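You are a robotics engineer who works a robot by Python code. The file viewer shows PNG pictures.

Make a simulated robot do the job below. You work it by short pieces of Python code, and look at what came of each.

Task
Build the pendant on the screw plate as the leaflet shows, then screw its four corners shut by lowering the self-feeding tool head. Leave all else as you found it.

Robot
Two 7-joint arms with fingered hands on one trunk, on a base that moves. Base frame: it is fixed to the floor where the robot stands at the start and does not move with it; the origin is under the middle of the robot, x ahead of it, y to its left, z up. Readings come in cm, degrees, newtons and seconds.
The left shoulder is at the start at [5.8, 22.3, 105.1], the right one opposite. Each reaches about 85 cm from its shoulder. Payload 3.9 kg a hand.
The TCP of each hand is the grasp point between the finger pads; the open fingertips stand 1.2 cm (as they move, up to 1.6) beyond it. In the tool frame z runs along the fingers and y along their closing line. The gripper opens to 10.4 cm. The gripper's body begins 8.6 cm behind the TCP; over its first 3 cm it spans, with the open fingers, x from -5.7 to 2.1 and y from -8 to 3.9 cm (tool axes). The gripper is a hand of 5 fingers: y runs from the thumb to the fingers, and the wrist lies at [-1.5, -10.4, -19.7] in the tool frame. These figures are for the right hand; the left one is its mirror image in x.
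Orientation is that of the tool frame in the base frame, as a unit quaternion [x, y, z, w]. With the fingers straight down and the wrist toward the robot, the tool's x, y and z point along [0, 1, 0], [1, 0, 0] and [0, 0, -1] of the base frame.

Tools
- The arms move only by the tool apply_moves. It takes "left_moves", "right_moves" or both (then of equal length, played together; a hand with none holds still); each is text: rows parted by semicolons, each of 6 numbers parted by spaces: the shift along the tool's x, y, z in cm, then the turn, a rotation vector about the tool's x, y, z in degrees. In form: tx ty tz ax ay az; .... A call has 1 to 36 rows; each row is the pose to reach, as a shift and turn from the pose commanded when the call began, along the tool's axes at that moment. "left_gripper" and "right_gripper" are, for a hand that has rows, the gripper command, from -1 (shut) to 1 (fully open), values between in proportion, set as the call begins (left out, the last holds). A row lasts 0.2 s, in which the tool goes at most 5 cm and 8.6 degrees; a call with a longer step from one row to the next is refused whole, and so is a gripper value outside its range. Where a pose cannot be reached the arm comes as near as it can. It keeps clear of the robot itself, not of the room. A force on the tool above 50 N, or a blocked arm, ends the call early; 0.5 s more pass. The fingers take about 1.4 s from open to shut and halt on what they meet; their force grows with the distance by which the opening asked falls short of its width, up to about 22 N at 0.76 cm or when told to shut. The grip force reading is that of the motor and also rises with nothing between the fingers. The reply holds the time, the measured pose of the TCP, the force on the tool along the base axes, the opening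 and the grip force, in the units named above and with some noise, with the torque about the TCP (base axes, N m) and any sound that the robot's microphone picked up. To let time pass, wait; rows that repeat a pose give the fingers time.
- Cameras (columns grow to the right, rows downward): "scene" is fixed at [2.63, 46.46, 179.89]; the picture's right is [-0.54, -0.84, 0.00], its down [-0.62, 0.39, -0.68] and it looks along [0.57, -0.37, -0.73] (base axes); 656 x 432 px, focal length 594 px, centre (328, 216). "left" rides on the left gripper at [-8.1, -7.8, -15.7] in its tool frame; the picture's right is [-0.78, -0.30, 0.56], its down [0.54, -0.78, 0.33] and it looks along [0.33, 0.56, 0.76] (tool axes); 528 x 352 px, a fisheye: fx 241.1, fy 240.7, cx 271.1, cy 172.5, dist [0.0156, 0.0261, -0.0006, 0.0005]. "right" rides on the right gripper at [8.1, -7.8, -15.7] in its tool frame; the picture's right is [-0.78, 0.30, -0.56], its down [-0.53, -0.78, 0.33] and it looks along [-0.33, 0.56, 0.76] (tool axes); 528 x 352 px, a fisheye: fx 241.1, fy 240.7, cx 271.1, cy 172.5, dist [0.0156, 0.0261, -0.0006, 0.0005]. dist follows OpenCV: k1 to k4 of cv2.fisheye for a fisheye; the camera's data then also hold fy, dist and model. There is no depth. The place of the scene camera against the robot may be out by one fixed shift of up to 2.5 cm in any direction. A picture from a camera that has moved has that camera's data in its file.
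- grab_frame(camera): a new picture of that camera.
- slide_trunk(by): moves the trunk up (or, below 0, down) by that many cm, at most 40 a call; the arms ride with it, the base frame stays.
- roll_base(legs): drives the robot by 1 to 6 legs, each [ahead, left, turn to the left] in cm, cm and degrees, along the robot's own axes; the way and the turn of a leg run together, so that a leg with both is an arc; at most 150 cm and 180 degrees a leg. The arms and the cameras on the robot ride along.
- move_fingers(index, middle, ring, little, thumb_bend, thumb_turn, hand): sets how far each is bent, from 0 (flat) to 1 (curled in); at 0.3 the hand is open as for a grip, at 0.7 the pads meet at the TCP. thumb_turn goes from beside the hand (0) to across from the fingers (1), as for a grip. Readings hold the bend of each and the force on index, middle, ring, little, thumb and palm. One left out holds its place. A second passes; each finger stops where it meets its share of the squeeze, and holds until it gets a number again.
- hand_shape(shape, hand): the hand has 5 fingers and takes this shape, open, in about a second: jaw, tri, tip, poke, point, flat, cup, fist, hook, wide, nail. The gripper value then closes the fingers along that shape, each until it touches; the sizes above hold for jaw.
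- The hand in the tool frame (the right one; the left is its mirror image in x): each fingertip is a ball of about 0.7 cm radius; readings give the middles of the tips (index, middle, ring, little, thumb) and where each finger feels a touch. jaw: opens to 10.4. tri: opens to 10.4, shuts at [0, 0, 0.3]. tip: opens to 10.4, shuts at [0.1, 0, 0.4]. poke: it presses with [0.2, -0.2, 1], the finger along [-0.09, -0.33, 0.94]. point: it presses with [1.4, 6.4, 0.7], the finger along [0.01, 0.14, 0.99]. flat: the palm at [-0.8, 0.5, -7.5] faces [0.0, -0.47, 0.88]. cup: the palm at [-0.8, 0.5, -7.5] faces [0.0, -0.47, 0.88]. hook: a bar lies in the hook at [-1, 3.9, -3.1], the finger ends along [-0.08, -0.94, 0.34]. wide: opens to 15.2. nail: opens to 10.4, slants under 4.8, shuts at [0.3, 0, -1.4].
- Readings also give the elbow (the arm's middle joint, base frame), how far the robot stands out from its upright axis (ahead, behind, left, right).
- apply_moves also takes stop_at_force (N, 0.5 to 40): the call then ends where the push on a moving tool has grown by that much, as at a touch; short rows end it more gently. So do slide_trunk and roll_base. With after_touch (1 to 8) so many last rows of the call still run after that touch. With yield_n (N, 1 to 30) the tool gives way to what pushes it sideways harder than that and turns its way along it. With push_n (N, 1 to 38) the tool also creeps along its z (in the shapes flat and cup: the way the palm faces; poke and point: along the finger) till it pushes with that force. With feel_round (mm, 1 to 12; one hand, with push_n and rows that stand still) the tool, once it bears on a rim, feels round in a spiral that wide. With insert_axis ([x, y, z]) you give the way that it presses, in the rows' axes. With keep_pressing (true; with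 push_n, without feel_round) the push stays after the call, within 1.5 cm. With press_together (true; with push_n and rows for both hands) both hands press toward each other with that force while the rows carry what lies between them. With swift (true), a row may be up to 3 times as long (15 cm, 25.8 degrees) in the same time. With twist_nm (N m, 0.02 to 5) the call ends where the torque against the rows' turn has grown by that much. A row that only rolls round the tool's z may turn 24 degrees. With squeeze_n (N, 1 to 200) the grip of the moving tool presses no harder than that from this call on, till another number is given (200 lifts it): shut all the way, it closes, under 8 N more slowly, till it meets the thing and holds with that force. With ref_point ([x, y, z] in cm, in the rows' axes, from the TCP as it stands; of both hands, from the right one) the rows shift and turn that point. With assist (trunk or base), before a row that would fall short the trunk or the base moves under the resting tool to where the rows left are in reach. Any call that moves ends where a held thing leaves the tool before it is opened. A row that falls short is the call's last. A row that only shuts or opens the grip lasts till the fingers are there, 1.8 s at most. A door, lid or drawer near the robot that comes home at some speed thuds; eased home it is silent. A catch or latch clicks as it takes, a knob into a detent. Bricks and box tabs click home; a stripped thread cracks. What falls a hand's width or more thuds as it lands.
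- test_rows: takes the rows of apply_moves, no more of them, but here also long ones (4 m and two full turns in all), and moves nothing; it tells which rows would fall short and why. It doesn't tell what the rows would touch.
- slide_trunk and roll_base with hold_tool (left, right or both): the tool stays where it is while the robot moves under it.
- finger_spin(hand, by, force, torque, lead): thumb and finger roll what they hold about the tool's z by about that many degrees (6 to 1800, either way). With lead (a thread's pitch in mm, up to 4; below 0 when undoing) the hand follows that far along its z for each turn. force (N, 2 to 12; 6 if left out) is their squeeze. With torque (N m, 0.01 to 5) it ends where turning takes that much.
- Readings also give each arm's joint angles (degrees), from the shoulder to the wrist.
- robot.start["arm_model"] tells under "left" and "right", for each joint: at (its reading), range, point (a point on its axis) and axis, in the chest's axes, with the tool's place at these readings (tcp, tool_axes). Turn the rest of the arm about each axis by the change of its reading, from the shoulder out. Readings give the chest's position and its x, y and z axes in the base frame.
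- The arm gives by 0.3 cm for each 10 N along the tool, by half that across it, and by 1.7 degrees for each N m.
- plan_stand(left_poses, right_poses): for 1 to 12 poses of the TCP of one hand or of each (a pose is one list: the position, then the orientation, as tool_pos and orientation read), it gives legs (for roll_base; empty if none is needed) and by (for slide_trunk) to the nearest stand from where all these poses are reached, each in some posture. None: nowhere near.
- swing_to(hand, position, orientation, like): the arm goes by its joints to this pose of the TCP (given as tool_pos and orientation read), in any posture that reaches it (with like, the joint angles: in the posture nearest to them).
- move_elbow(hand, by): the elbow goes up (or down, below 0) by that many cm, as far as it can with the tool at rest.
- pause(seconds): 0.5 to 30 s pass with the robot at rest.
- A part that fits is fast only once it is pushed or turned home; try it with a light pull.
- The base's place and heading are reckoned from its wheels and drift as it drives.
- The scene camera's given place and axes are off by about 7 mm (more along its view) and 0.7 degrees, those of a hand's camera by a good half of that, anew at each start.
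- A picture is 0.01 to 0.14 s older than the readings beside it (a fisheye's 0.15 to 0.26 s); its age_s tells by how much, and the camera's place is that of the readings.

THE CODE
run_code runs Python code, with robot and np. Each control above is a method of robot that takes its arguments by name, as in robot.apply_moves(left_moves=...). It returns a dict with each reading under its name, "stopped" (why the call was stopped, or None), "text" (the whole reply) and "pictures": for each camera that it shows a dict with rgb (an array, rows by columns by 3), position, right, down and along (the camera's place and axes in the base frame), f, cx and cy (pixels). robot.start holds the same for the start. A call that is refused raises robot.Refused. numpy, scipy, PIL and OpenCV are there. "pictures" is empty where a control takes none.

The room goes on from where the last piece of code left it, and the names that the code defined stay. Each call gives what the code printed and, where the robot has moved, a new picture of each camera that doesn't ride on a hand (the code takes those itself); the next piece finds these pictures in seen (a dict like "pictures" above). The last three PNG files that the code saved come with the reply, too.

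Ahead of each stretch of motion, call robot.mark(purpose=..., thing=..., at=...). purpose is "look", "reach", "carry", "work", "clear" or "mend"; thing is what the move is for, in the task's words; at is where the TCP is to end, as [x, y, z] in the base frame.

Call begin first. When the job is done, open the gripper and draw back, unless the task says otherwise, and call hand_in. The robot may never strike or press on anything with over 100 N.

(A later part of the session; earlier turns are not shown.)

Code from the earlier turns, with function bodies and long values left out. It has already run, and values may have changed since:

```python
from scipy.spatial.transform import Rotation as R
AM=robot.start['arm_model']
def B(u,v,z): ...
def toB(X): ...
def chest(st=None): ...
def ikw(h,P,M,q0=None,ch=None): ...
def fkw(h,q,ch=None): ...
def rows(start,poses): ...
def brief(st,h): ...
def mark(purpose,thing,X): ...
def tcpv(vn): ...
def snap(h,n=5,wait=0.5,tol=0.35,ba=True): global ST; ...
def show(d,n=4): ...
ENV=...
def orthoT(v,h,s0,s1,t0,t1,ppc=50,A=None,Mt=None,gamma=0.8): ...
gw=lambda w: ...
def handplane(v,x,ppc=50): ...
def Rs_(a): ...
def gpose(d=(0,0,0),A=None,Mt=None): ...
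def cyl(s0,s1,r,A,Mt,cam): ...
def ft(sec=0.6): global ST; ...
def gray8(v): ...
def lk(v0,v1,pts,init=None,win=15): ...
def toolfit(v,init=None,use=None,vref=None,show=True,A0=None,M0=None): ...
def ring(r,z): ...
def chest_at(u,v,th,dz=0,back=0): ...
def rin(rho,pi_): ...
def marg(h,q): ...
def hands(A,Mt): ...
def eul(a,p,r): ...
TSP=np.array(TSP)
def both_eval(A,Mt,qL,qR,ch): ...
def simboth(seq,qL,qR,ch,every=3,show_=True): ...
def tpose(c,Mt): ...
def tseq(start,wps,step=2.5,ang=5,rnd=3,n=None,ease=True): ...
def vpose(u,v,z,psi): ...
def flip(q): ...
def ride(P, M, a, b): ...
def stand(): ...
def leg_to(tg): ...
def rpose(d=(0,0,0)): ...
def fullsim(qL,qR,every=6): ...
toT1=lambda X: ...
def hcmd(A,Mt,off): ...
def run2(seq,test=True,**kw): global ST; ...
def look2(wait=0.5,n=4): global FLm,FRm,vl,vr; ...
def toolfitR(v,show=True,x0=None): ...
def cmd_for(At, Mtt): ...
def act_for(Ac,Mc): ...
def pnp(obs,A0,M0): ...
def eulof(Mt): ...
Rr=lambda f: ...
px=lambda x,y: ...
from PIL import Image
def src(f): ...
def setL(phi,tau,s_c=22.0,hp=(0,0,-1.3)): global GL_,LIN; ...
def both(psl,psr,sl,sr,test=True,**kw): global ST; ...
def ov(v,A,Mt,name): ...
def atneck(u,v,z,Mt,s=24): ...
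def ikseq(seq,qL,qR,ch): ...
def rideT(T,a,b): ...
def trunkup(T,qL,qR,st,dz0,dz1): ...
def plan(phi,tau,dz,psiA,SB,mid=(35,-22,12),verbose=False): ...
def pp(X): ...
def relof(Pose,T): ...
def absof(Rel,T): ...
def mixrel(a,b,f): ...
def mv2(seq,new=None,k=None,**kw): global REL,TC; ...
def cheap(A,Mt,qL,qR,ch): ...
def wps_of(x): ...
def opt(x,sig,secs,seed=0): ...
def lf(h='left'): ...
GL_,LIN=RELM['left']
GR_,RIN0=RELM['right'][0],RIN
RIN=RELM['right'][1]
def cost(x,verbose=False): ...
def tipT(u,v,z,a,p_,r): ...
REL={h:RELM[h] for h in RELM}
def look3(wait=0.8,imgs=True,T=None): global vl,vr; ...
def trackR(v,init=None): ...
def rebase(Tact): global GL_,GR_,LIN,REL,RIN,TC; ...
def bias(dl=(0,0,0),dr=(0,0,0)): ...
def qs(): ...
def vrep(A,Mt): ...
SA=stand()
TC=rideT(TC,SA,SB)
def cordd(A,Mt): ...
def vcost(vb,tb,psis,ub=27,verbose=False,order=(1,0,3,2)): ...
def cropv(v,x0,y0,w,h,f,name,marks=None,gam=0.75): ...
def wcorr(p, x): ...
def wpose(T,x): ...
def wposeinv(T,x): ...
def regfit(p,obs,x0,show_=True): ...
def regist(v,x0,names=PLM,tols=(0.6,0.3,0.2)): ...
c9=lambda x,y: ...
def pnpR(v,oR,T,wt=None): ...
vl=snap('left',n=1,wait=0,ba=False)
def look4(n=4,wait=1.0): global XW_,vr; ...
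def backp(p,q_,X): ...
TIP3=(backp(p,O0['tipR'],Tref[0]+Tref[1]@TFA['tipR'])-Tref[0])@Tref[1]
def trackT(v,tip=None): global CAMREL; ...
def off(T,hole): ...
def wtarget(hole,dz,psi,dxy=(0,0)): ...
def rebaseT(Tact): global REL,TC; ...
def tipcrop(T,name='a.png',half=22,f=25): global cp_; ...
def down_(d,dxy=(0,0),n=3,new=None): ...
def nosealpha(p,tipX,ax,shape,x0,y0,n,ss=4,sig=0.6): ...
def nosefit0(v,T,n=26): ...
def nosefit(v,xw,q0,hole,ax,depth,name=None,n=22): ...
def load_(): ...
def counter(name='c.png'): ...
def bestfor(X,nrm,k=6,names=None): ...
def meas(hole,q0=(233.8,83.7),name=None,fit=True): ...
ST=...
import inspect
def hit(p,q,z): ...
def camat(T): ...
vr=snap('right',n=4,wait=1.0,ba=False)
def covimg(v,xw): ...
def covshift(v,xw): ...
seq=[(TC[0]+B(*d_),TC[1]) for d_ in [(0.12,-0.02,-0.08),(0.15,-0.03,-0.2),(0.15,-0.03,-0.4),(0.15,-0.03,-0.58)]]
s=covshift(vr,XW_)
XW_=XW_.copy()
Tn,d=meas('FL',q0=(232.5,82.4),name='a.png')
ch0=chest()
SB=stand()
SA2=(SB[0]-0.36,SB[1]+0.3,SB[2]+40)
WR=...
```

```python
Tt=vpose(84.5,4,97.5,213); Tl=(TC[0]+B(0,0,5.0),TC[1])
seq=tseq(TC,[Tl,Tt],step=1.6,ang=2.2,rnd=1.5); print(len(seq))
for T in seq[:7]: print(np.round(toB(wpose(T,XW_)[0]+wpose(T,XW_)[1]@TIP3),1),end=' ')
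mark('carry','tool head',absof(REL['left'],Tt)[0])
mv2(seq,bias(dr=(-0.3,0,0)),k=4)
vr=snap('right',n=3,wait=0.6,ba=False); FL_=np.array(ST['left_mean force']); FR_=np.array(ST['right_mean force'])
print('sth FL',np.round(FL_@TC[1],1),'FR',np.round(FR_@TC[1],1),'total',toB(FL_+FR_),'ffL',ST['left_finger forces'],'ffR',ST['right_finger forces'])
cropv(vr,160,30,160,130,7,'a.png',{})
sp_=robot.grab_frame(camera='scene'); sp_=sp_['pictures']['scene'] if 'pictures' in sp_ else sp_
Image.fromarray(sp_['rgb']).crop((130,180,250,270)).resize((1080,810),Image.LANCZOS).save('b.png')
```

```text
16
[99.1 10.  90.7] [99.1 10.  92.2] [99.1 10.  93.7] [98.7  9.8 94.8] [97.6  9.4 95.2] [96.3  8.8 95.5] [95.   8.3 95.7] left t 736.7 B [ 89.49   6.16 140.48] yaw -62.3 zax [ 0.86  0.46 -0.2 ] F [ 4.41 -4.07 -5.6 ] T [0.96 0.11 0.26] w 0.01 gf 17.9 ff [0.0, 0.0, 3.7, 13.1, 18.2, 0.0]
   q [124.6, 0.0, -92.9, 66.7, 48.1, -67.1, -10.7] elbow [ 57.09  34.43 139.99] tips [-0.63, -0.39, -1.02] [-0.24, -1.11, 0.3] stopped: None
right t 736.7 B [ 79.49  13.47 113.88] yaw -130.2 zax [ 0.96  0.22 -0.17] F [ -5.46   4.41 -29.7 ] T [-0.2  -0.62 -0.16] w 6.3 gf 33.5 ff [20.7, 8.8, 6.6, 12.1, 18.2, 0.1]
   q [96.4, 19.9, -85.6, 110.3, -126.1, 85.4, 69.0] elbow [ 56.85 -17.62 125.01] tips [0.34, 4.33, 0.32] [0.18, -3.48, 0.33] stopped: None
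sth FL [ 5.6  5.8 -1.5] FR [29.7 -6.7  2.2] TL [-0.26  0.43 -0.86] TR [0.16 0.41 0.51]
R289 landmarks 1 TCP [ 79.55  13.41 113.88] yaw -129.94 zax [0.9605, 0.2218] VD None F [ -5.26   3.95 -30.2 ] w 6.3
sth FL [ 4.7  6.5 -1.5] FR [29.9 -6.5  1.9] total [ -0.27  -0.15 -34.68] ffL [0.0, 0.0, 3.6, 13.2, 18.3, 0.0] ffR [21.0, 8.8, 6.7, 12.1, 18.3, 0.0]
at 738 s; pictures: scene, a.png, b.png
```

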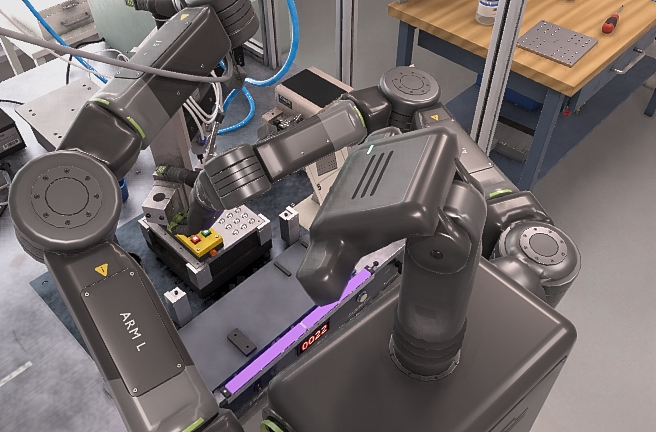

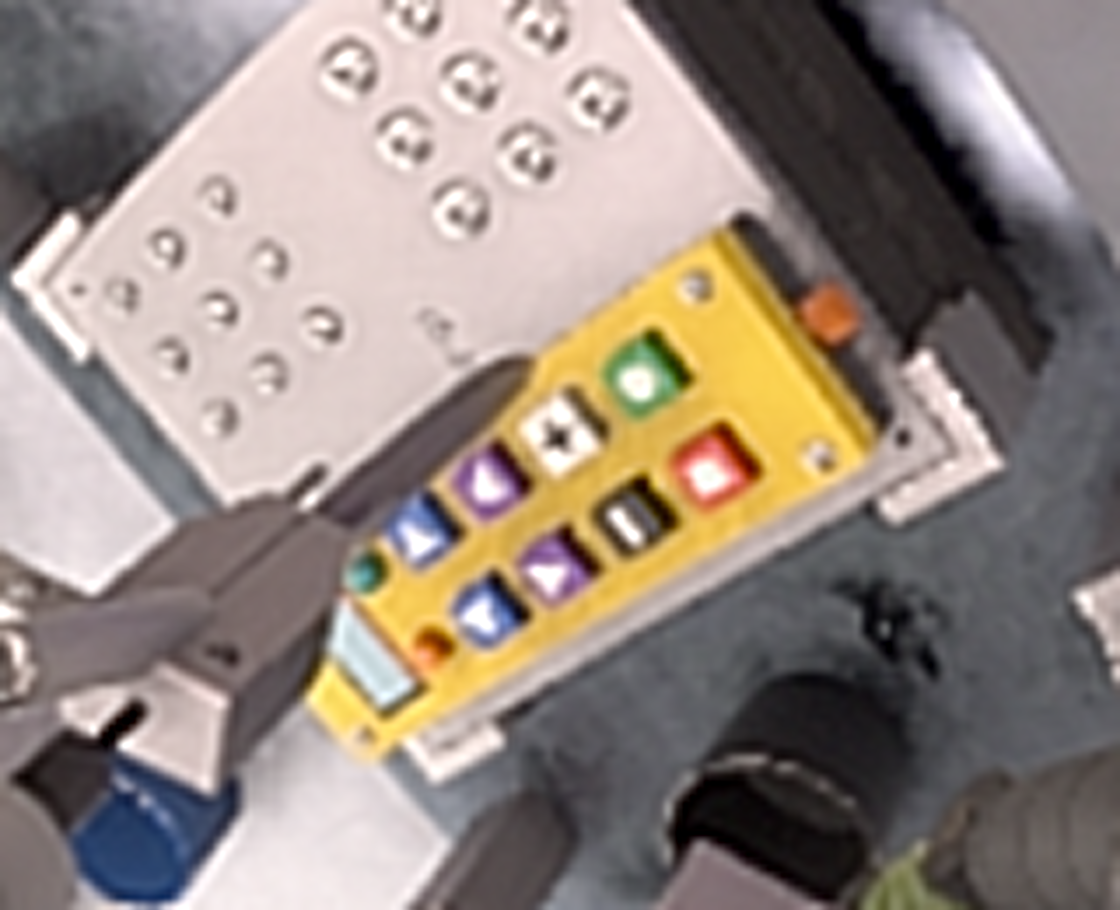

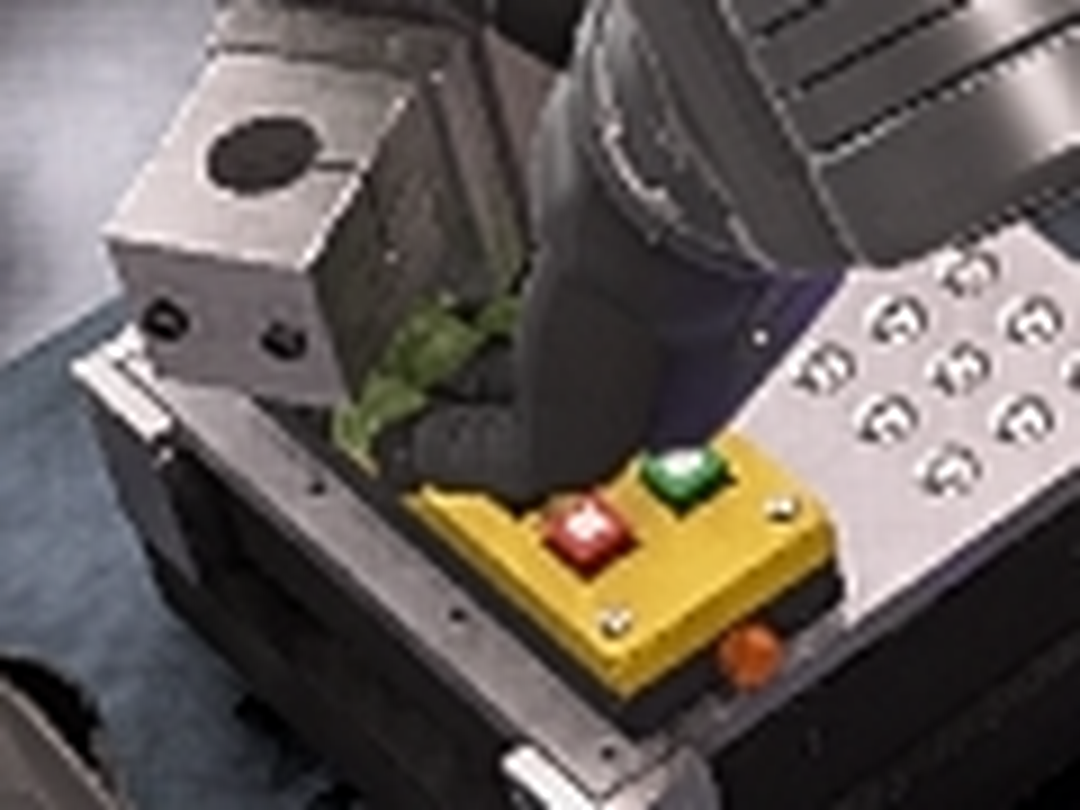

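```python
SB=stand(); Tx=rideT(TC,SB,SA2)
mark('carry','tool head',absof(REL['left'],Tx)[0])
ST=robot.roll_base(legs=[[0,0,40]],stop_at_force=15)
for h in ('left','right'): brief(ST,h)
print(ST['stopped'],stand())
SA3=stand(); TC=rideT(TC,SB,SA3)
look3()
print(toB(TC[0]+TC[1]@TIP3),eulof(TC[1]))
```

```text
left t 743.6 B [ 81.97  48.48 140.46] yaw -22.8 zax [ 0.37  0.91 -0.2 ] F [ 6.51 -0.24 -4.3 ] T [0.69 0.71 0.22] w 0.02 gf 17.8 ff [0.0, 0.0, 3.5, 13.4, 18.3, 0.1]
   q [124.7, 0.0, -92.9, 66.8, 48.1, -67.1, -10.6] elbow [ 39.14  49.7  139.85] tips [-0.63, -0.39, -1.02] [-0.24, -1.11, 0.3] stopped: None
right t 743.6 B [ 69.46  47.82 113.89] yaw -90.7 zax [ 0.6   0.78 -0.17] F [ -6.03   0.54 -30.3 ] T [ 0.23 -0.61 -0.2 ] w 6.3 gf 33.3 ff [21.0, 8.8, 6.7, 12.0, 18.3, 0.0]
   q [96.5, 19.9, -85.6, 110.4, -126.0, 85.4, 69.0] elbow [ 71.75   9.24 124.94] tips [0.34, 4.33, 0.32] [0.18, -3.48, 0.33] stopped: None
None (27.11988884680249, 16.768032947757412, 34.8)
L290 landmarks 0 TCP [ 81.88  48.37 140.61] yaw -22.51 zax [0.3657, 0.9121] VD None F [ 5.8  -0.18 -7.3 ] w 0.01
R291 landmarks 0 TCP [ 69.19  47.59 113.2 ] yaw -89.93 zax [0.5983, 0.783] VD None F [ -5.25  -0.56 -27.1 ] w 6.3
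sth FL [ 8.3  5.5 -1.3] FR [27.  -5.5  1.7] TL [-0.23  0.49 -0.69] TR [0.15 0.39 0.4 ] total [ -0.13  -0.34 -35.33]
left bend [0.77, 0.83, 0.82, 0.72, 0.68, 1.0] ff [0.0, 0.0, 2.7, 10.9, 15.8, 0.7] 
 tips [[-0.63, -0.39, -1.02], [0.94, -1.54, -2.27], [2.36, -1.75, -2.32], [4.23, 0.65, -1.61], [-0.24, -1.11, 0.3]] 
 touch [None, None, [2.97, 1.73, -5.15], [5.17, 1.71, -5.9], [-0.02, -2.07, -3.13]]
right bend [0.43, 0.44, 0.61, 0.64, 0.55, 0.99] ff [20.8, 8.5, 5.9, 10.4, 18.5, 0.0] 
 tips [[0.34, 4.33, 0.32], [-1.21, 4.02, 0.41], [-2.92, 1.7, 0.17], [-4.64, 1.6, -1.19], [0.28, -3.46, 0.31]] 
 touch [[0.58, 4.27, -2.1], [-1.12, 3.61, 0.27], [-2.79, 1.23, 0.16], [-4.62, 1.22, -1.27], [0.24, -3.0, 0.42]]
[]
left meas-cmd [-0.42 -1.2  -0.02] [-1.8  3.  -3.4]
right meas-cmd [ 2.37 -1.67  0.36] [ 0.7 -1.   1.2]
[79.53 43.75 97.46] [-107.1   90.     0. ]
at 746 s; pictures: scene, a.png, b.png
```

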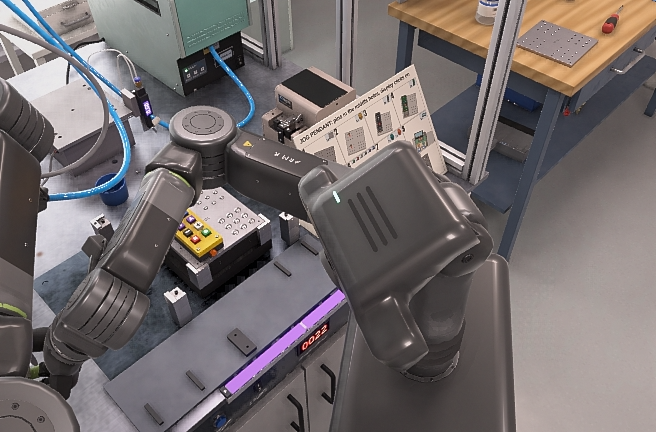

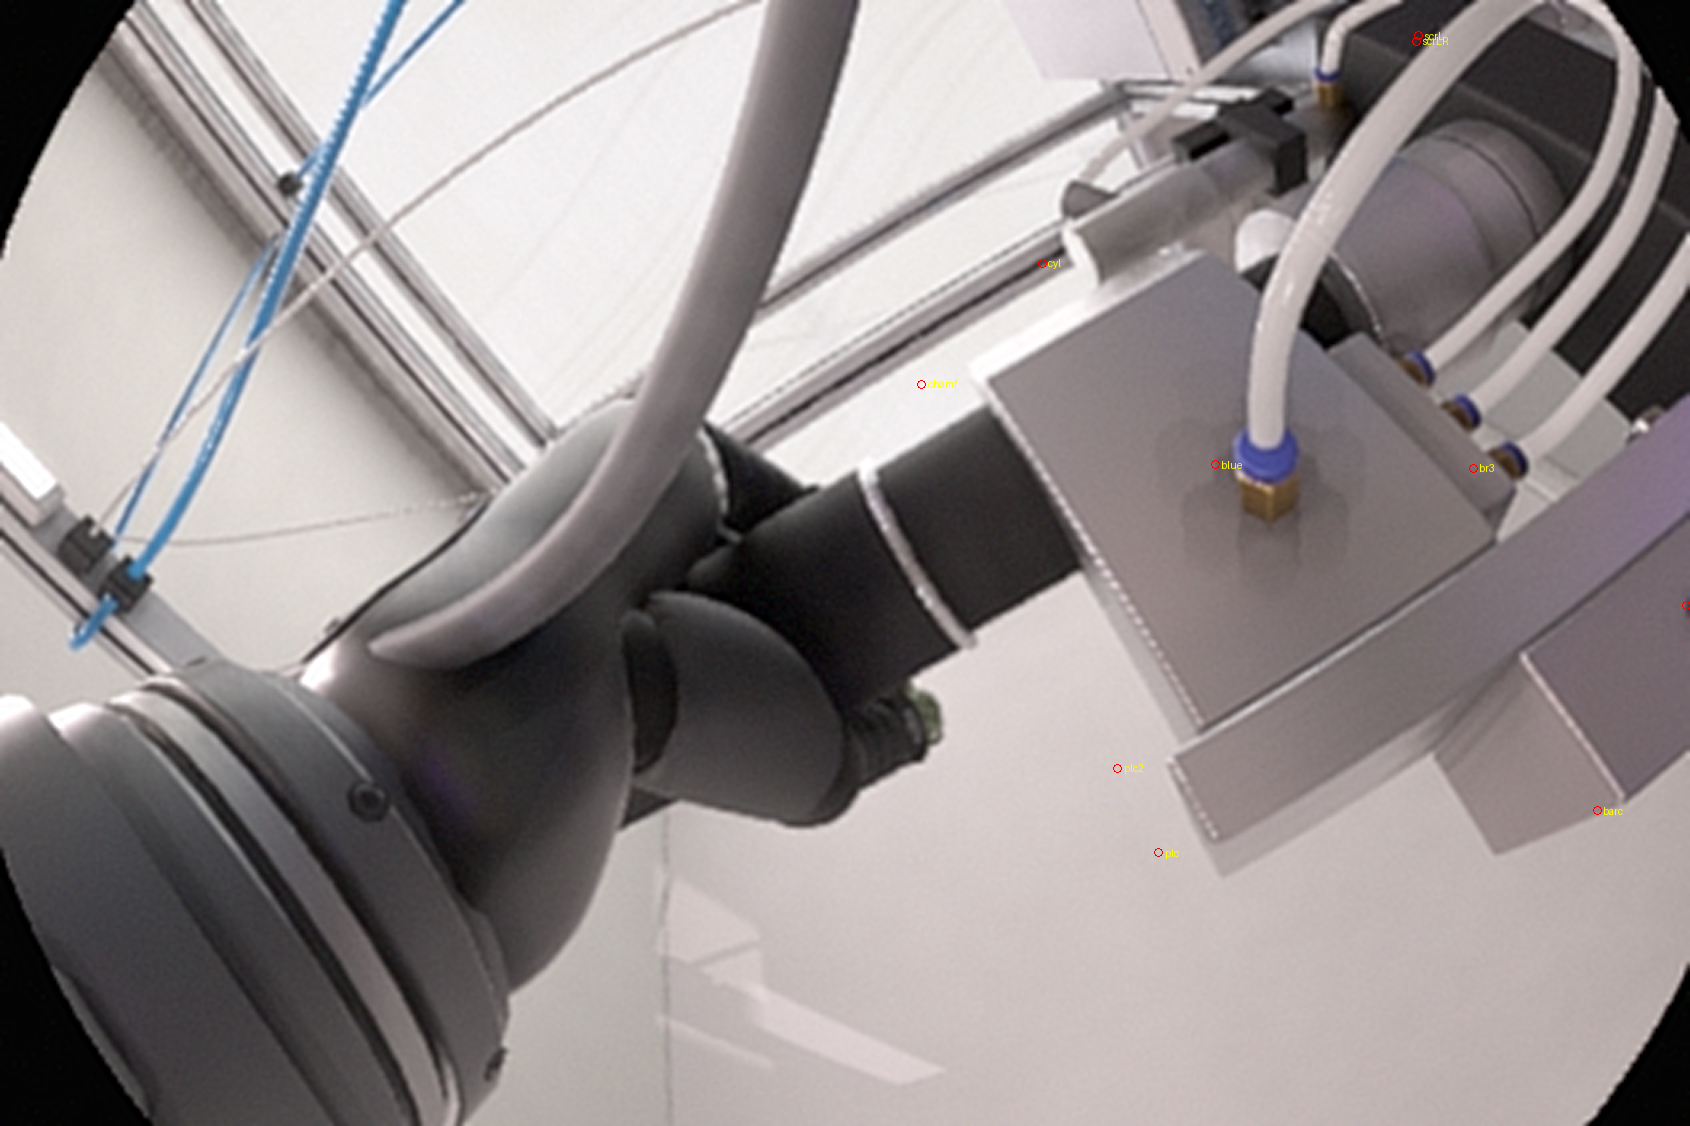

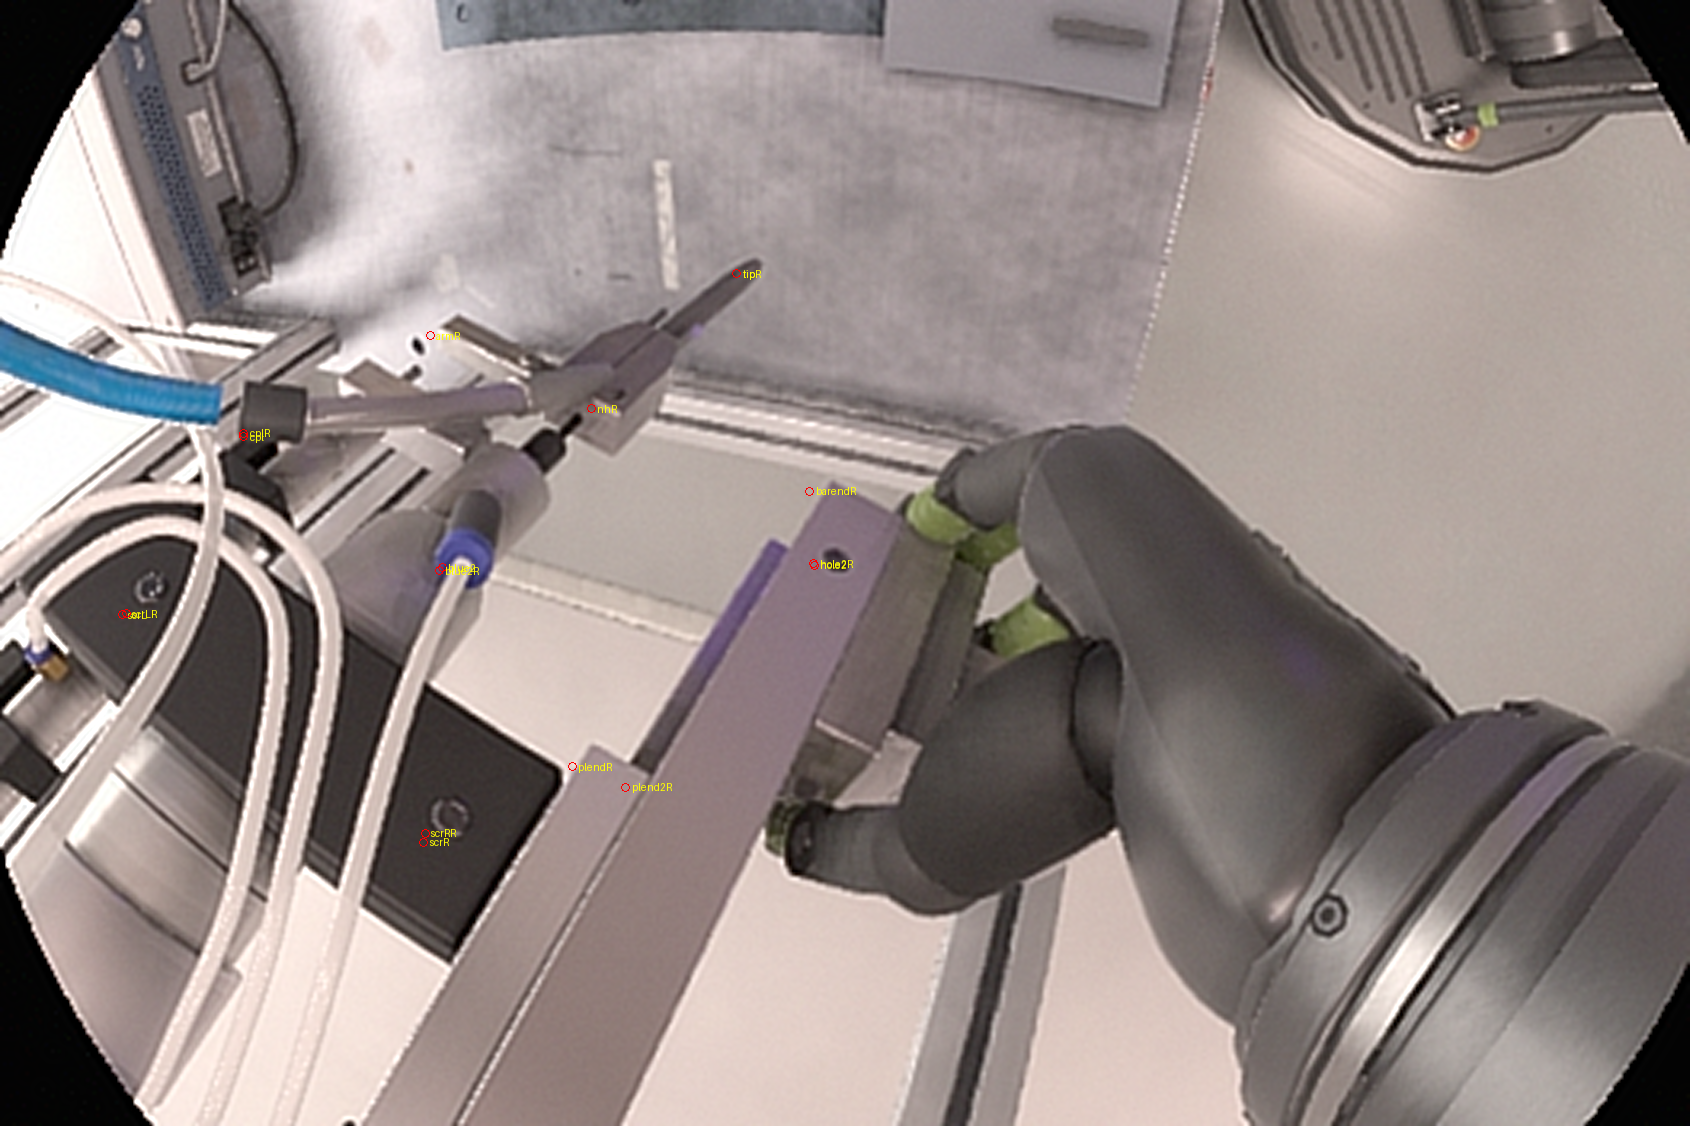

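```python
obs={vr:{'tipR':(757,265),'hole2R':(836,560),'scrLR':(150,586),'scrRR':(450,816),'blue2R':(463,563),'nhR':(620,395),'plendR':(592,746),'plend2R':(647,773),'barendR':(833,483),'armR':(456,317)},
     vl:{'blue':(1266,462),'plc':(1213,832),'plc2':(1172,760),'barc':(1623,797),'chamf':(975,368),'br3':(1512,460)}}
Tb=pnp(obs,*TC); Tr=pnp({vr:obs[vr]},*TC); Tl_=pnp({vl:obs[vl]},*TC)
for T in (Tb,Tr,Tl_,TC): print(toB(T[0]+T[1]@TIP3),toB(T[0]+T[1]@[22,0,0]),np.round(np.degrees(R.from_matrix(TC[1].T@T[1]).as_rotvec()),1))
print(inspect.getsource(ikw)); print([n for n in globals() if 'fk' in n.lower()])
```

```text
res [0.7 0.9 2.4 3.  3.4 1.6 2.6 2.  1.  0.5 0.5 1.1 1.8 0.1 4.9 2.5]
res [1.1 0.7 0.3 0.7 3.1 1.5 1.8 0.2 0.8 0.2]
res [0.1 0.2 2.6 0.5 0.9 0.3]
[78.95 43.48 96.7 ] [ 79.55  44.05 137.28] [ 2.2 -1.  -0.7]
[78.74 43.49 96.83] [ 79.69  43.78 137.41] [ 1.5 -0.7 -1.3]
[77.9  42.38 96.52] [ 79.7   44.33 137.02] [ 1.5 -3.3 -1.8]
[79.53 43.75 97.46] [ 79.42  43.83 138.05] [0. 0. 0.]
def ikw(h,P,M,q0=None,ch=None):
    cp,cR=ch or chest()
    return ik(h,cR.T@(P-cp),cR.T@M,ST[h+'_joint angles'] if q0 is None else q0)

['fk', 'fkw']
at 746 s; pictures: none, as the robot has not moved
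```

```python
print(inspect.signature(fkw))
qcL=[124.7,0.0,-92.9,66.8,48.1,-67.1,-10.6]; qcR=[96.5,19.9,-85.6,110.4,-126.0,85.4,69.0]
CM={}
for h,qc,v in (('left',qcL,vl),('right',qcR,vr)):
    a=fkw(h,np.array(qc)); b=fkw(h,np.array(ST[h+'_joint angles'])); P,M=tcpv(v)
    dP=a[0]-b[0]; dR=a[1]@b[1].T; CM[h]=(P+dP,dR@M); print(h,'cmd-meas',np.round(dP@TC[1],2),np.round(np.degrees(R.from_matrix(dR).as_rotvec()@TC[1]),1))
TC=Tb; REL={h:relof(CM[h],TC) for h in CM}; GL0,LIN0,GR0,RIN0=GL_,LIN,GR_,RIN
rebase(Tb)
print('REL',{h:np.round(REL[h][0],2) for h in REL}); print(np.round(LIN,2)); print('rot since',np.round(np.degrees(R.from_matrix(LIN@LIN0.T).as_rotvec()),1),np.round(np.degrees(R.from_matrix(RIN@RIN0.T).as_rotvec()),1))
for nm,p_ in zip('imrlt',ST['left_fingertips']): print(nm,np.round(GL_+LIN@np.array(p_),1))
for p_ in ([2.97,1.73,-5.15],[5.17,1.71,-5.9],[-0.02,-2.07,-3.13],[0.8,0.5,-7.5],[5.7,0.5,-7.5]): print('touch',np.round(GL_+LIN@np.array(p_),1))
print(np.round(TSP[np.argsort(TSP[:,0])][:16],1))
s2=tseq(TC,WR,step=2.2,ang=3.5); print(len(s2))
r_=simboth(s2,*qs(),chest(),every=4); print(r_[2:4],{k:round(float(x),1) for k,x in show(r_[4],9).items()})
```

```text
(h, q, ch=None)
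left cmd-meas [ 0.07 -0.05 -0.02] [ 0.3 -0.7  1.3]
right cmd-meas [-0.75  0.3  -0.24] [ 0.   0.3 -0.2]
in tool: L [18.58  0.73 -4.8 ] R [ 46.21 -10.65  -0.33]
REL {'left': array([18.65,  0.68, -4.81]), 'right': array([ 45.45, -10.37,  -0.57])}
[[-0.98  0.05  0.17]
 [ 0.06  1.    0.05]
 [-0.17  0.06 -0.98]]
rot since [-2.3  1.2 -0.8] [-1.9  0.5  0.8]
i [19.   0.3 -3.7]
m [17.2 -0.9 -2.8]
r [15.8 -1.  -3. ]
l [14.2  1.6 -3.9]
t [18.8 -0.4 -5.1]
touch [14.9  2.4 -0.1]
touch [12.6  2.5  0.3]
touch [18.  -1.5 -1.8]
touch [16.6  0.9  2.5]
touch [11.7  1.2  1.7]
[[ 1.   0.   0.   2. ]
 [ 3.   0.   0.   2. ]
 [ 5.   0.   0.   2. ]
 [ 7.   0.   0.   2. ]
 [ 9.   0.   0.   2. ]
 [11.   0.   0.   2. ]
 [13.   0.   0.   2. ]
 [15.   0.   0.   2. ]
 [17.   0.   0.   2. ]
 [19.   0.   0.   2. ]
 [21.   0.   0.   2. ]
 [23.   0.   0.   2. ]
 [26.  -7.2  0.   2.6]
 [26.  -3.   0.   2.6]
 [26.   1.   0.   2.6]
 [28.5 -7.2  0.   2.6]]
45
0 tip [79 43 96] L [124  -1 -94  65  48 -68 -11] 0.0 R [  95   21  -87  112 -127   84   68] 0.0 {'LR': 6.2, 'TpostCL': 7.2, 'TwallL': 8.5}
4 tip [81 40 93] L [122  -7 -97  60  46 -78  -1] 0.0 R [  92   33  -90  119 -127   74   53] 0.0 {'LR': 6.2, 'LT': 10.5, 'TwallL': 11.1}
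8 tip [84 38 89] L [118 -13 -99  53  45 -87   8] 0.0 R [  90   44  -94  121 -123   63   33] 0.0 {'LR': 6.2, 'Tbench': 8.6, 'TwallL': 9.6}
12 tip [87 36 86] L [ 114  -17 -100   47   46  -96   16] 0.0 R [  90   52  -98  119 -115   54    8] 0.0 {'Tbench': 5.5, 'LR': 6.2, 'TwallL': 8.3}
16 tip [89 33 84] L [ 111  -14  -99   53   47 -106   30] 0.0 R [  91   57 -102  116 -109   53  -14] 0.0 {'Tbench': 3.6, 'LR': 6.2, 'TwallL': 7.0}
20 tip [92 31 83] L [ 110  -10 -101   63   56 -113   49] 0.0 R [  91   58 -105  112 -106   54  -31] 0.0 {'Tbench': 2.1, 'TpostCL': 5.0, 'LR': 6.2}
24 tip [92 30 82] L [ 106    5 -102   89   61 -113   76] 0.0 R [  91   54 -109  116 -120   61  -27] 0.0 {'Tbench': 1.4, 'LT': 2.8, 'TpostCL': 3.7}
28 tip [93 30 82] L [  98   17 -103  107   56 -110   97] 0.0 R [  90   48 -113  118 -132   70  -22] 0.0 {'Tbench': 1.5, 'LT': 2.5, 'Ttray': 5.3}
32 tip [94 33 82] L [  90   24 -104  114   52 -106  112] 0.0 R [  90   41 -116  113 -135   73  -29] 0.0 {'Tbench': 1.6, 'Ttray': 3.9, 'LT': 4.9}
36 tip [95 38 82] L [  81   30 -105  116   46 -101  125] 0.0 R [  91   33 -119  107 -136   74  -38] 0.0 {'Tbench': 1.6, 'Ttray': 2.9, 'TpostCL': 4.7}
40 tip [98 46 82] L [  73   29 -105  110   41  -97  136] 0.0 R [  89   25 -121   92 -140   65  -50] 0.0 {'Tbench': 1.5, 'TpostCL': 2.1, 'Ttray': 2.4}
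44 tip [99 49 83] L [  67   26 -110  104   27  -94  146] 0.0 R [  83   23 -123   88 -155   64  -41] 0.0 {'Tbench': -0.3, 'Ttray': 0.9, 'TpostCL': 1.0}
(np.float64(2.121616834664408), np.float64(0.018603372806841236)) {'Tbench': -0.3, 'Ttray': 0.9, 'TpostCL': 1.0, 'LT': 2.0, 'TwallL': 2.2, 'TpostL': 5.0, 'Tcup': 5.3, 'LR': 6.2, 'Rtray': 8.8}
at 746 s; pictures: none, as the robot has not moved
```

```python
def xb(T):
    p_=np.degrees(np.arcsin(np.clip(-T[1][2,0],-1,1))); return np.interp(p_,[0,13.5,31,59,76,90],[1.0,0.62,0.25,-0.2,-0.4,-0.45]),p_
REL90={h:(REL[h][0].copy(),REL[h][1]) for h in REL}
def relx(x): return {'left':(REL90['left'][0]+[max(-x,0),0,0],REL90['left'][1]),'right':(REL90['right'][0]+[max(x,0),0,0],REL90['right'][1])}
def mv3(seq,rels,dry=False):
    global TC,REL
    ps={h:[absof(r[h],T) for r,T in zip(rels,seq)] for h in REL}; st={h:absof(REL[h],TC) for h in REL}
    if dry: print(robot.test_rows(left_moves=rows(st['left'],ps['left']),right_moves=rows(st['right'],ps['right']))['text']); return
    both(ps['left'],ps['right'],st['left'],st['right'])
    if ST['stopped'] is None: TC=seq[-1]; REL=rels[-1]
    else: print('STOPPED: reset TC/REL')
s2=tseq(TC,WR,step=2.2,ang=3.5); rels=[relx(xb(T)[0]*min(1,(i+1)/2)) for i,T in enumerate(s2)]
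print([(i,round(float(xb(T)[1]))) for i,T in enumerate(s2)])
mv3(s2[:36],rels[:36],dry=True)
print(AM['left']['range'])
```

```text
[(0, 89), (1, 88), (2, 87), (3, 85), (4, 84), (5, 83), (6, 82), (7, 81), (8, 80), (9, 78), (10, 77), (11, 76), (12, 74), (13, 72), (14, 70), (15, 68), (16, 66), (17, 64), (18, 62), (19, 60), (20, 58), (21, 55), (22, 52), (23, 48), (24, 45), (25, 42), (26, 39), (27, 35), (28, 32), (29, 30), (30, 27), (31, 25), (32, 23), (33, 20), (34, 18), (35, 16), (36, 14), (37, 12), (38, 11), (39, 9), (40, 8), (41, 5), (42, 3), (43, 1), (44, 0)]
every row is in reach
left fingertips at the last pose, as now bent (base frame): [[41.7, 60.7, 90.5], [40.2, 59.8, 91.9], [38.7, 59.7, 92.1], [37.2, 62.4, 91.6], [41.2, 60.1, 89.2]]
right fingertips at the last pose, as now bent (base frame): [[71.4, 47.8, 86.2], [71.1, 46.3, 85.7], [68.6, 44.7, 85.7], [68.5, 42.6, 86.5], [63.6, 47.9, 87.0]]
[[-66.0, 170.0], [-23.0, 147.0], [-147.0, 147.0], [2.0, 144.0], [-164.0, 164.0], [-115.0, 115.0], [-172.0, 172.0]]
at 746 s; pictures: scene
```

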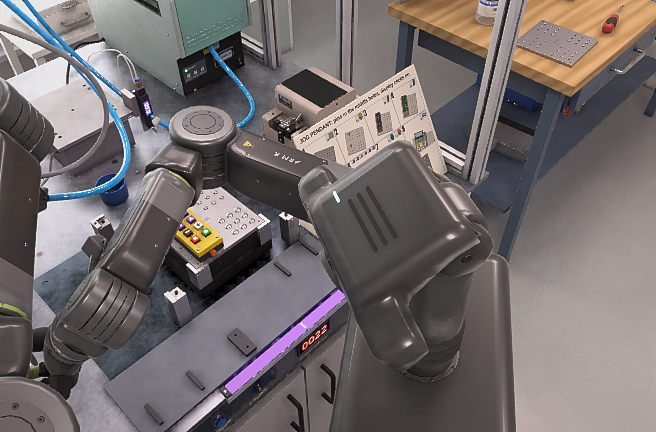

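```python
seq=tseq(TC,WR[:2],step=2.2,ang=3.5); rels=[relx(xb(T)[0]*min(1,(i+1)/2)) for i,T in enumerate(seq)]; print(len(seq))
mark('carry','tool head',absof(rels[-1]['left'],seq[-1])[0])
mv3(seq,rels)
look3(wait=0.5)
```

```text
22
left t 750.8 B [ 71.62  48.89 117.89] yaw 39.8 zax [-0.46  0.61 -0.65] F [-2.12  8.78 -7.9 ] T [-0.47  0.72 -0.3 ] w 0.15 gf 20.5 ff [0.1, 0.0, 3.8, 12.2, 22.9, 2.0]
   q [106.5, -11.2, -95.0, 59.1, 48.3, -115.6, 44.0] elbow [ 45.37  46.25 130.2 ] tips [-0.45, -0.53, -1.17] [-0.34, -1.21, 0.31] stopped: None
right t 750.8 B [76.66 29.2  95.57] yaw -34.0 zax [-0.26  0.78 -0.57] F [  2.87  -9.56 -26.2 ] T [0.65 0.22 0.29] w 6.31 gf 31.8 ff [20.7, 8.3, 5.8, 10.5, 19.2, 0.0]
   q [90.0, 58.9, -102.7, 112.1, -103.8, 54.1, -33.6] elbow [ 71.15 -12.5  121.13] tips [0.34, 4.33, 0.32] [0.14, -3.55, 0.32] stopped: None
L292 landmarks 0 TCP [ 71.6   48.84 117.95] yaw 39.88 zax [-0.457, 0.6123] VD None F [-1.19  8.37 -8.9 ] w 0.14
R293 landmarks 0 TCP [76.75 29.17 95.61] yaw -33.86 zax [-0.2596, 0.7785] VD None F [  2.55  -8.26 -25.7 ] w 6.31
sth FL [  4.    3.3 -10.7] FR [25.9 -6.6 -6.7] TL [-0.15  0.16 -0.89] TR [-0.06  0.67  0.36] total [ -0.13  -0.42 -34.71]
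left bend [0.78, 0.83, 0.82, 0.72, 0.67, 1.0] ff [0.0, 0.1, 3.8, 12.0, 22.9, 2.1] 
 tips [[-0.45, -0.53, -1.17], [0.94, -1.54, -2.27], [2.33, -1.7, -2.32], [4.23, 0.65, -1.61], [-0.34, -1.21, 0.31]] 
 touch [None, None, [3.02, 1.67, -4.9], [5.08, 1.72, -5.86], [-0.11, -2.03, -3.34]]
right bend [0.42, 0.44, 0.61, 0.64, 0.55, 0.99] ff [20.7, 8.4, 5.7, 10.3, 19.3, 0.0] 
 tips [[0.34, 4.33, 0.32], [-1.21, 4.02, 0.41], [-2.92, 1.7, 0.17], [-4.64, 1.6, -1.19], [0.14, -3.55, 0.32]] 
 touch [[0.6, 4.26, -2.05], [-1.08, 3.67, 0.4], [-2.81, 1.34, 0.14], [-4.67, 1.24, -1.24], [0.08, -3.02, 0.4]]
[]
left meas-cmd [-0.1   0.18 -0.04] [-0.8  0.3 -1.5]
right meas-cmd [ 0.78 -0.54  0.06] [-0.3  0.7 -0.2]
at 752 s; pictures: scene, a.png, b.png
```

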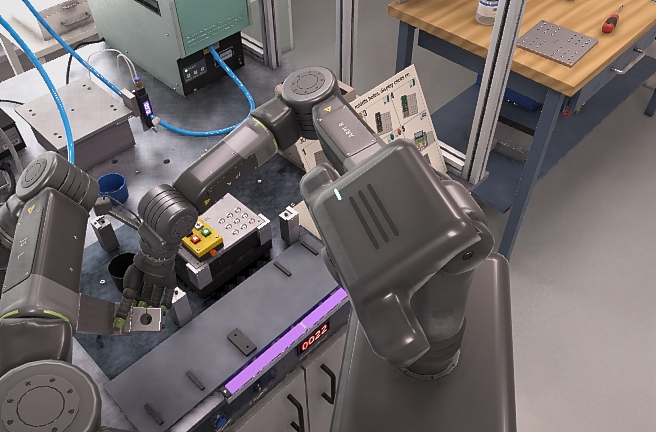

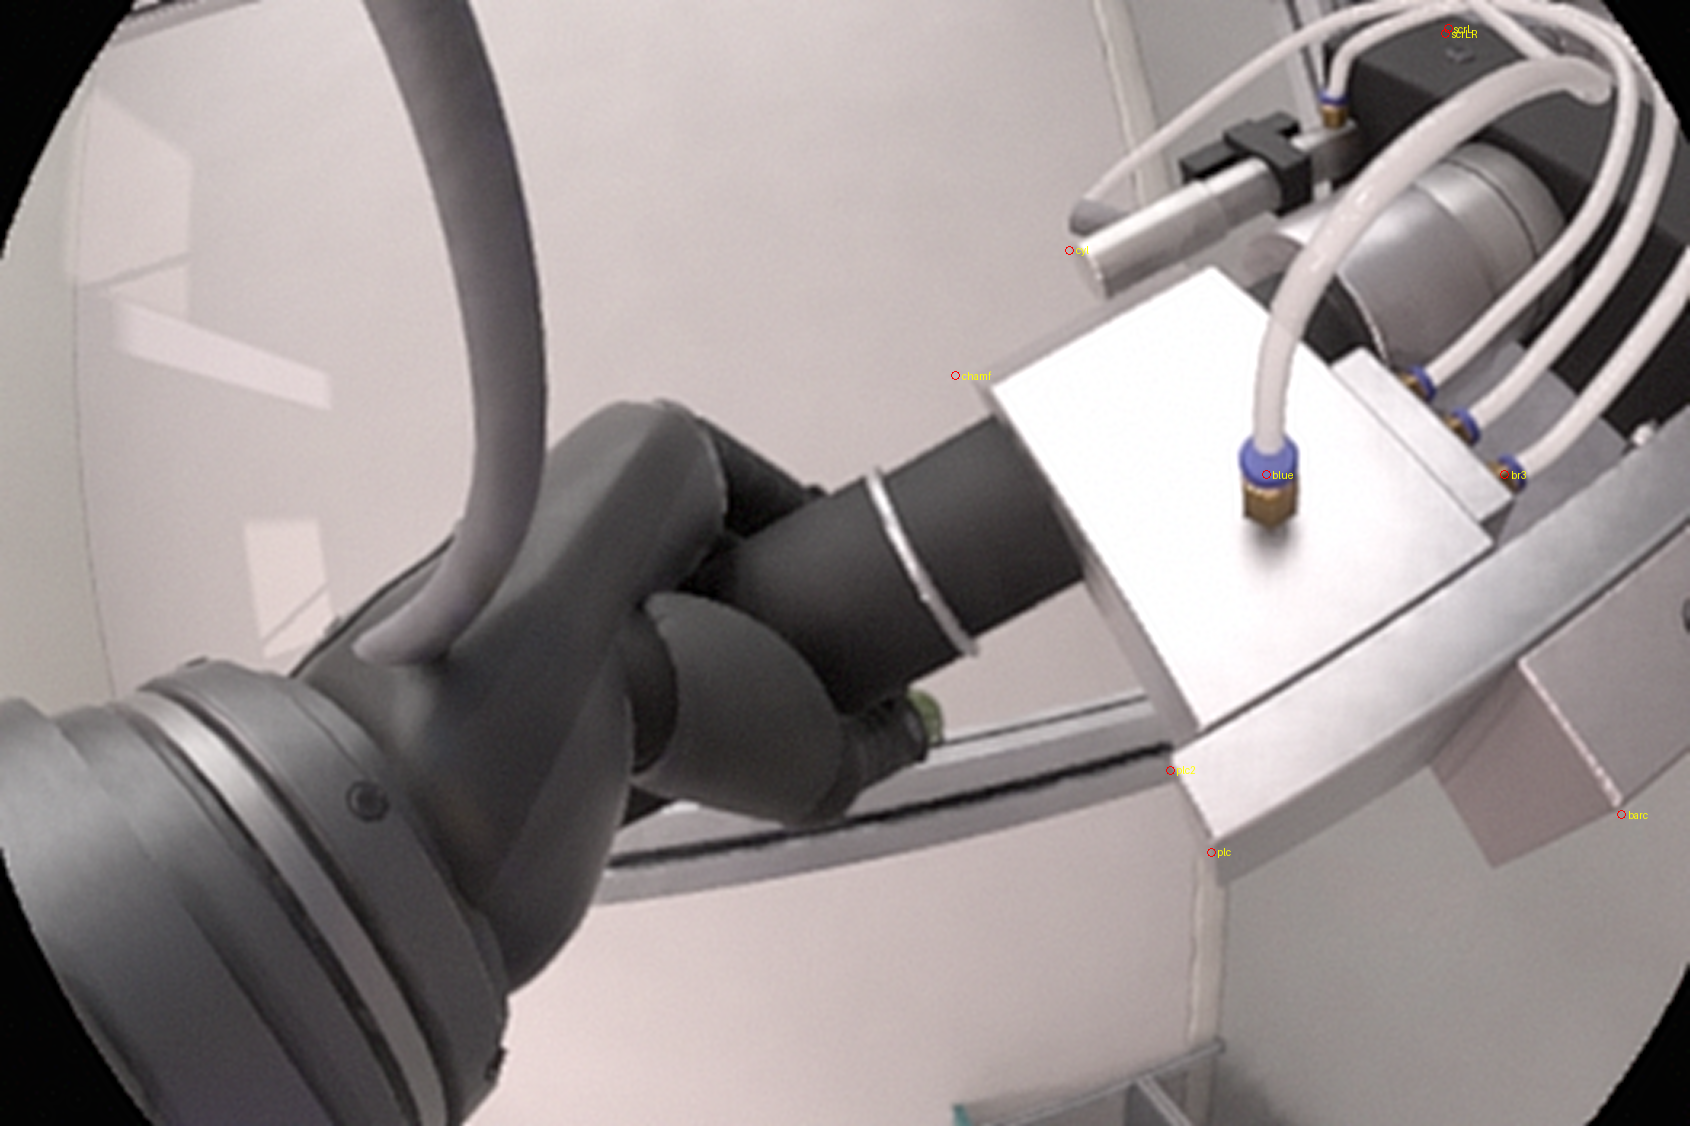

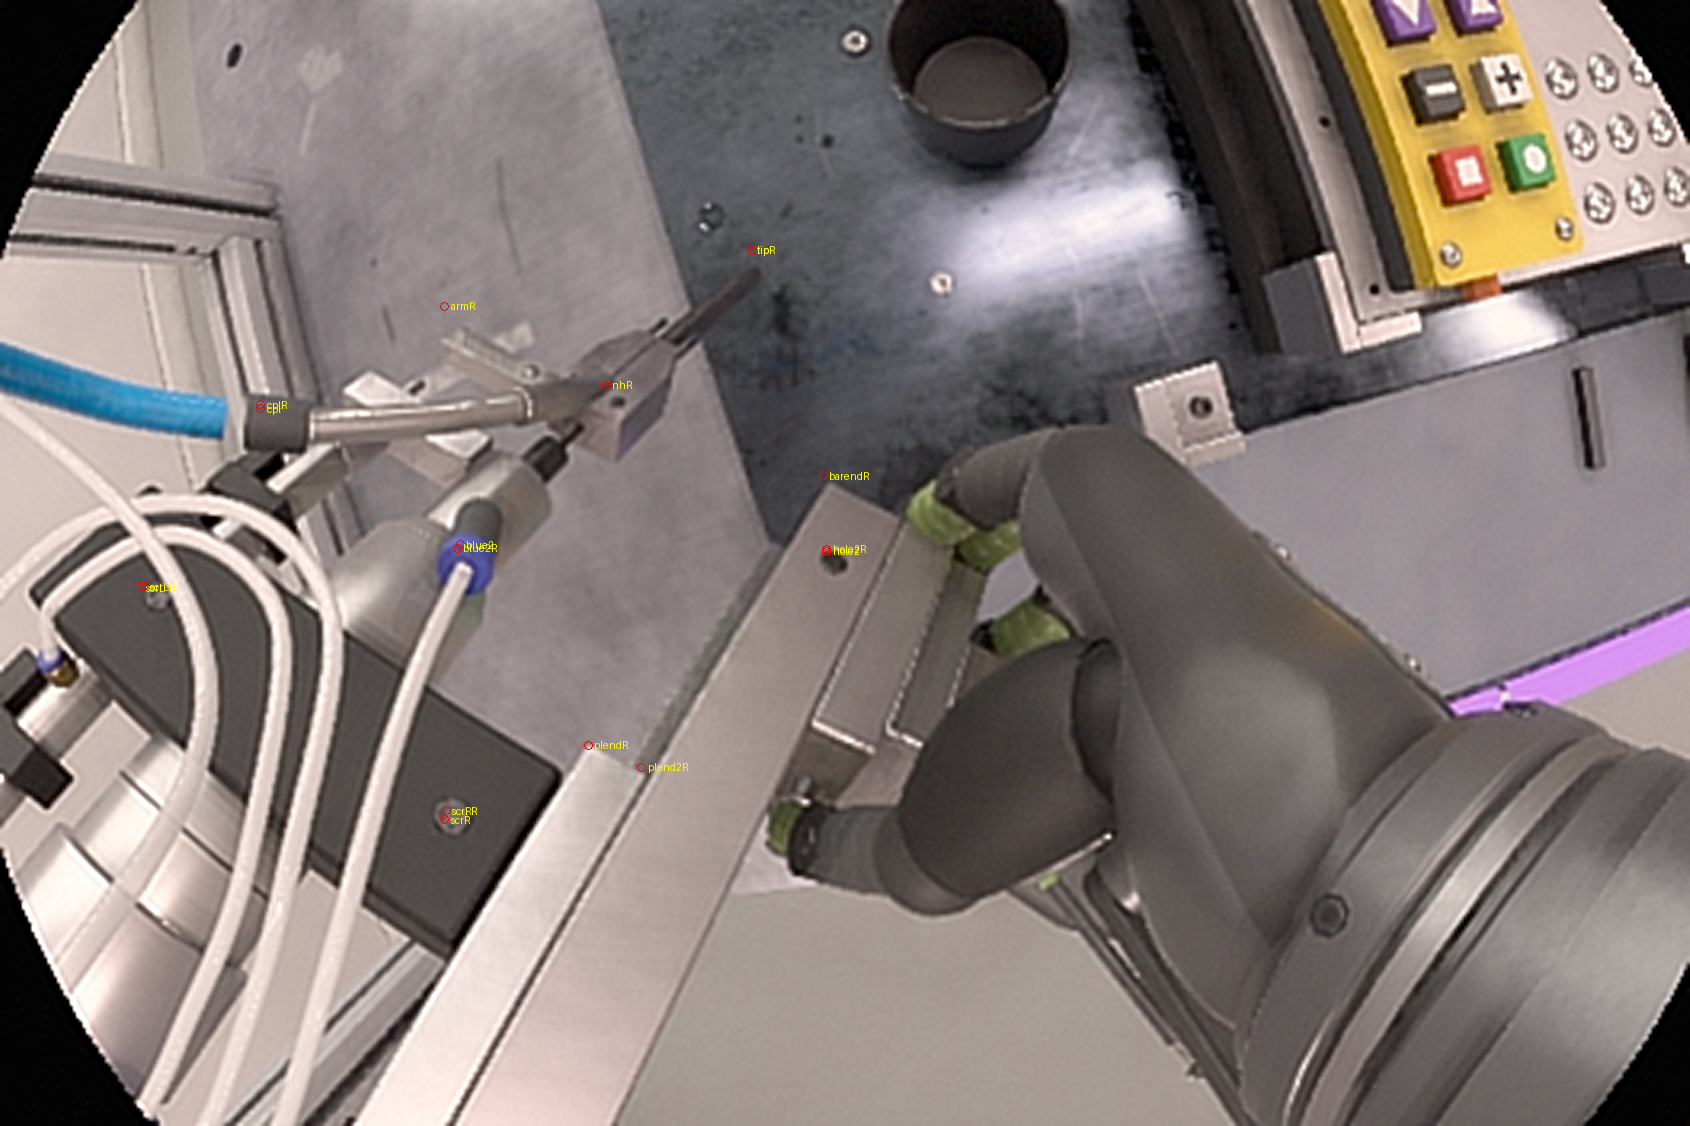

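```python
obs={vr:{'tipR':(756,274),'hole2R':(835,562),'scrLR':(157,597),'scrRR':(451,817),'blue2R':(465,565),'nhR':(618,402),'plendR':(592,750),'plend2R':(645,776),'barendR':(832,485),'armR':(458,328)},
     vl:{'blue':(1268,468),'plc':(1213,842),'plc2':(1172,765),'barc':(1621,805),'chamf':(978,380),'br3':(1510,472)}}
Tb=pnp(obs,*TC)
for T in (Tb,TC): print(toB(T[0]+T[1]@TIP3),toB(T[0]+T[1]@[22,0,0]),eulof(T[1]))
print('in tool',np.round(relof(tcpv(vl),Tb)[0],2),np.round(relof(tcpv(vr),Tb)[0],2))
WR2=[tipT(92.5,30,83.2,-30.5,31,6.5),tipT(94.5,37.5,83.3,-17,13.5,-4.5)]
seq=tseq(TC,WR2,step=2.2,ang=3.5); rels=[relx(xb(T)[0]) for i,T in enumerate(seq)]; print(len(seq))
r_=simboth(seq,*qs(),chest(),every=3); print(r_[2:4],{k:round(float(x),1) for k,x in show(r_[4],9).items()})
mv3(seq,rels,dry=True)
```

```text
res [1.5 1.5 1.6 1.4 1.7 1.  1.2 1.4 1.3 0.5 0.4 0.7 1.6 1.  3.5 2.1]
[90.87 31.38 82.27] [ 75.    44.17 117.37] [-39.22  59.93   6.31]
[91.63 31.25 82.8 ] [ 75.04  44.06 117.56] [-38.   59.    9.5]
in tool [18.7   0.96 -4.68] [ 46.26 -10.63  -0.36]
18
0 tip [92 31 83] L [ 110  -10 -101   63   56 -113   49] 0.0 R [  90   58 -103  112 -106   55  -33] 0.0 {'Tbench': 2.1, 'TpostCL': 5.1, 'LR': 6.2}
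3 tip [92 30 82] L [ 108    2 -102   84   61 -113   70] 0.0 R [  90   55 -106  115 -117   60  -29] 0.0 {'Tbench': 1.8, 'TpostCL': 3.1, 'LT': 3.6}
6 tip [93 30 83] L [ 103   12 -101  100   59 -112   87] 0.0 R [  90   51 -109  117 -126   67  -25] 0.0 {'LT': 2.0, 'Tbench': 2.0, 'TpostCL': 5.1}
9 tip [93 31 83] L [  96   20 -102  110   55 -110  101] 0.0 R [  90   46 -112  118 -132   73  -25] 0.0 {'Tbench': 2.5, 'LT': 2.8, 'TpostL': 5.5}
12 tip [94 33 83] L [  90   25 -103  115   52 -107  112] 0.0 R [  90   41 -115  114 -134   75  -31] 0.0 {'Tbench': 2.5, 'LT': 4.7, 'Ttray': 4.8}
15 tip [94 36 83] L [  83   30 -104  117   48 -103  122] 0.0 R [  91   35 -117  109 -135   76  -37] 0.0 {'Tbench': 2.5, 'Ttray': 3.9, 'TpostCL': 5.1}
17 tip [95 38 83] L [  81   31 -104  118   47 -101  125] 0.0 R [  91   33 -118  108 -135   77  -39] 0.0 {'Tbench': 2.5, 'Ttray': 3.6, 'TpostCL': 4.8}
(np.float64(2.0), np.float64(0.019583315437070082)) {'Tbench': 1.8, 'LT': 2.0, 'TpostCL': 3.1, 'Ttray': 3.6, 'TwallL': 4.3, 'TpostL': 5.0, 'Tcup': 5.3, 'LR': 6.2, 'LpostCL': 10.4}
every row is in reach
left fingertips at the last pose, as now bent (base frame): [[41.0, 60.3, 89.7], [39.5, 59.4, 90.9], [38.0, 59.4, 91.0], [36.4, 61.8, 90.4], [40.6, 59.5, 88.3]]
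right fingertips at the last pose, as now bent (base frame): [[71.4, 48.7, 86.9], [71.2, 47.2, 86.4], [68.9, 45.4, 86.4], [68.9, 43.3, 87.3], [63.7, 48.4, 87.3]]
at 752 s; pictures: scene
```

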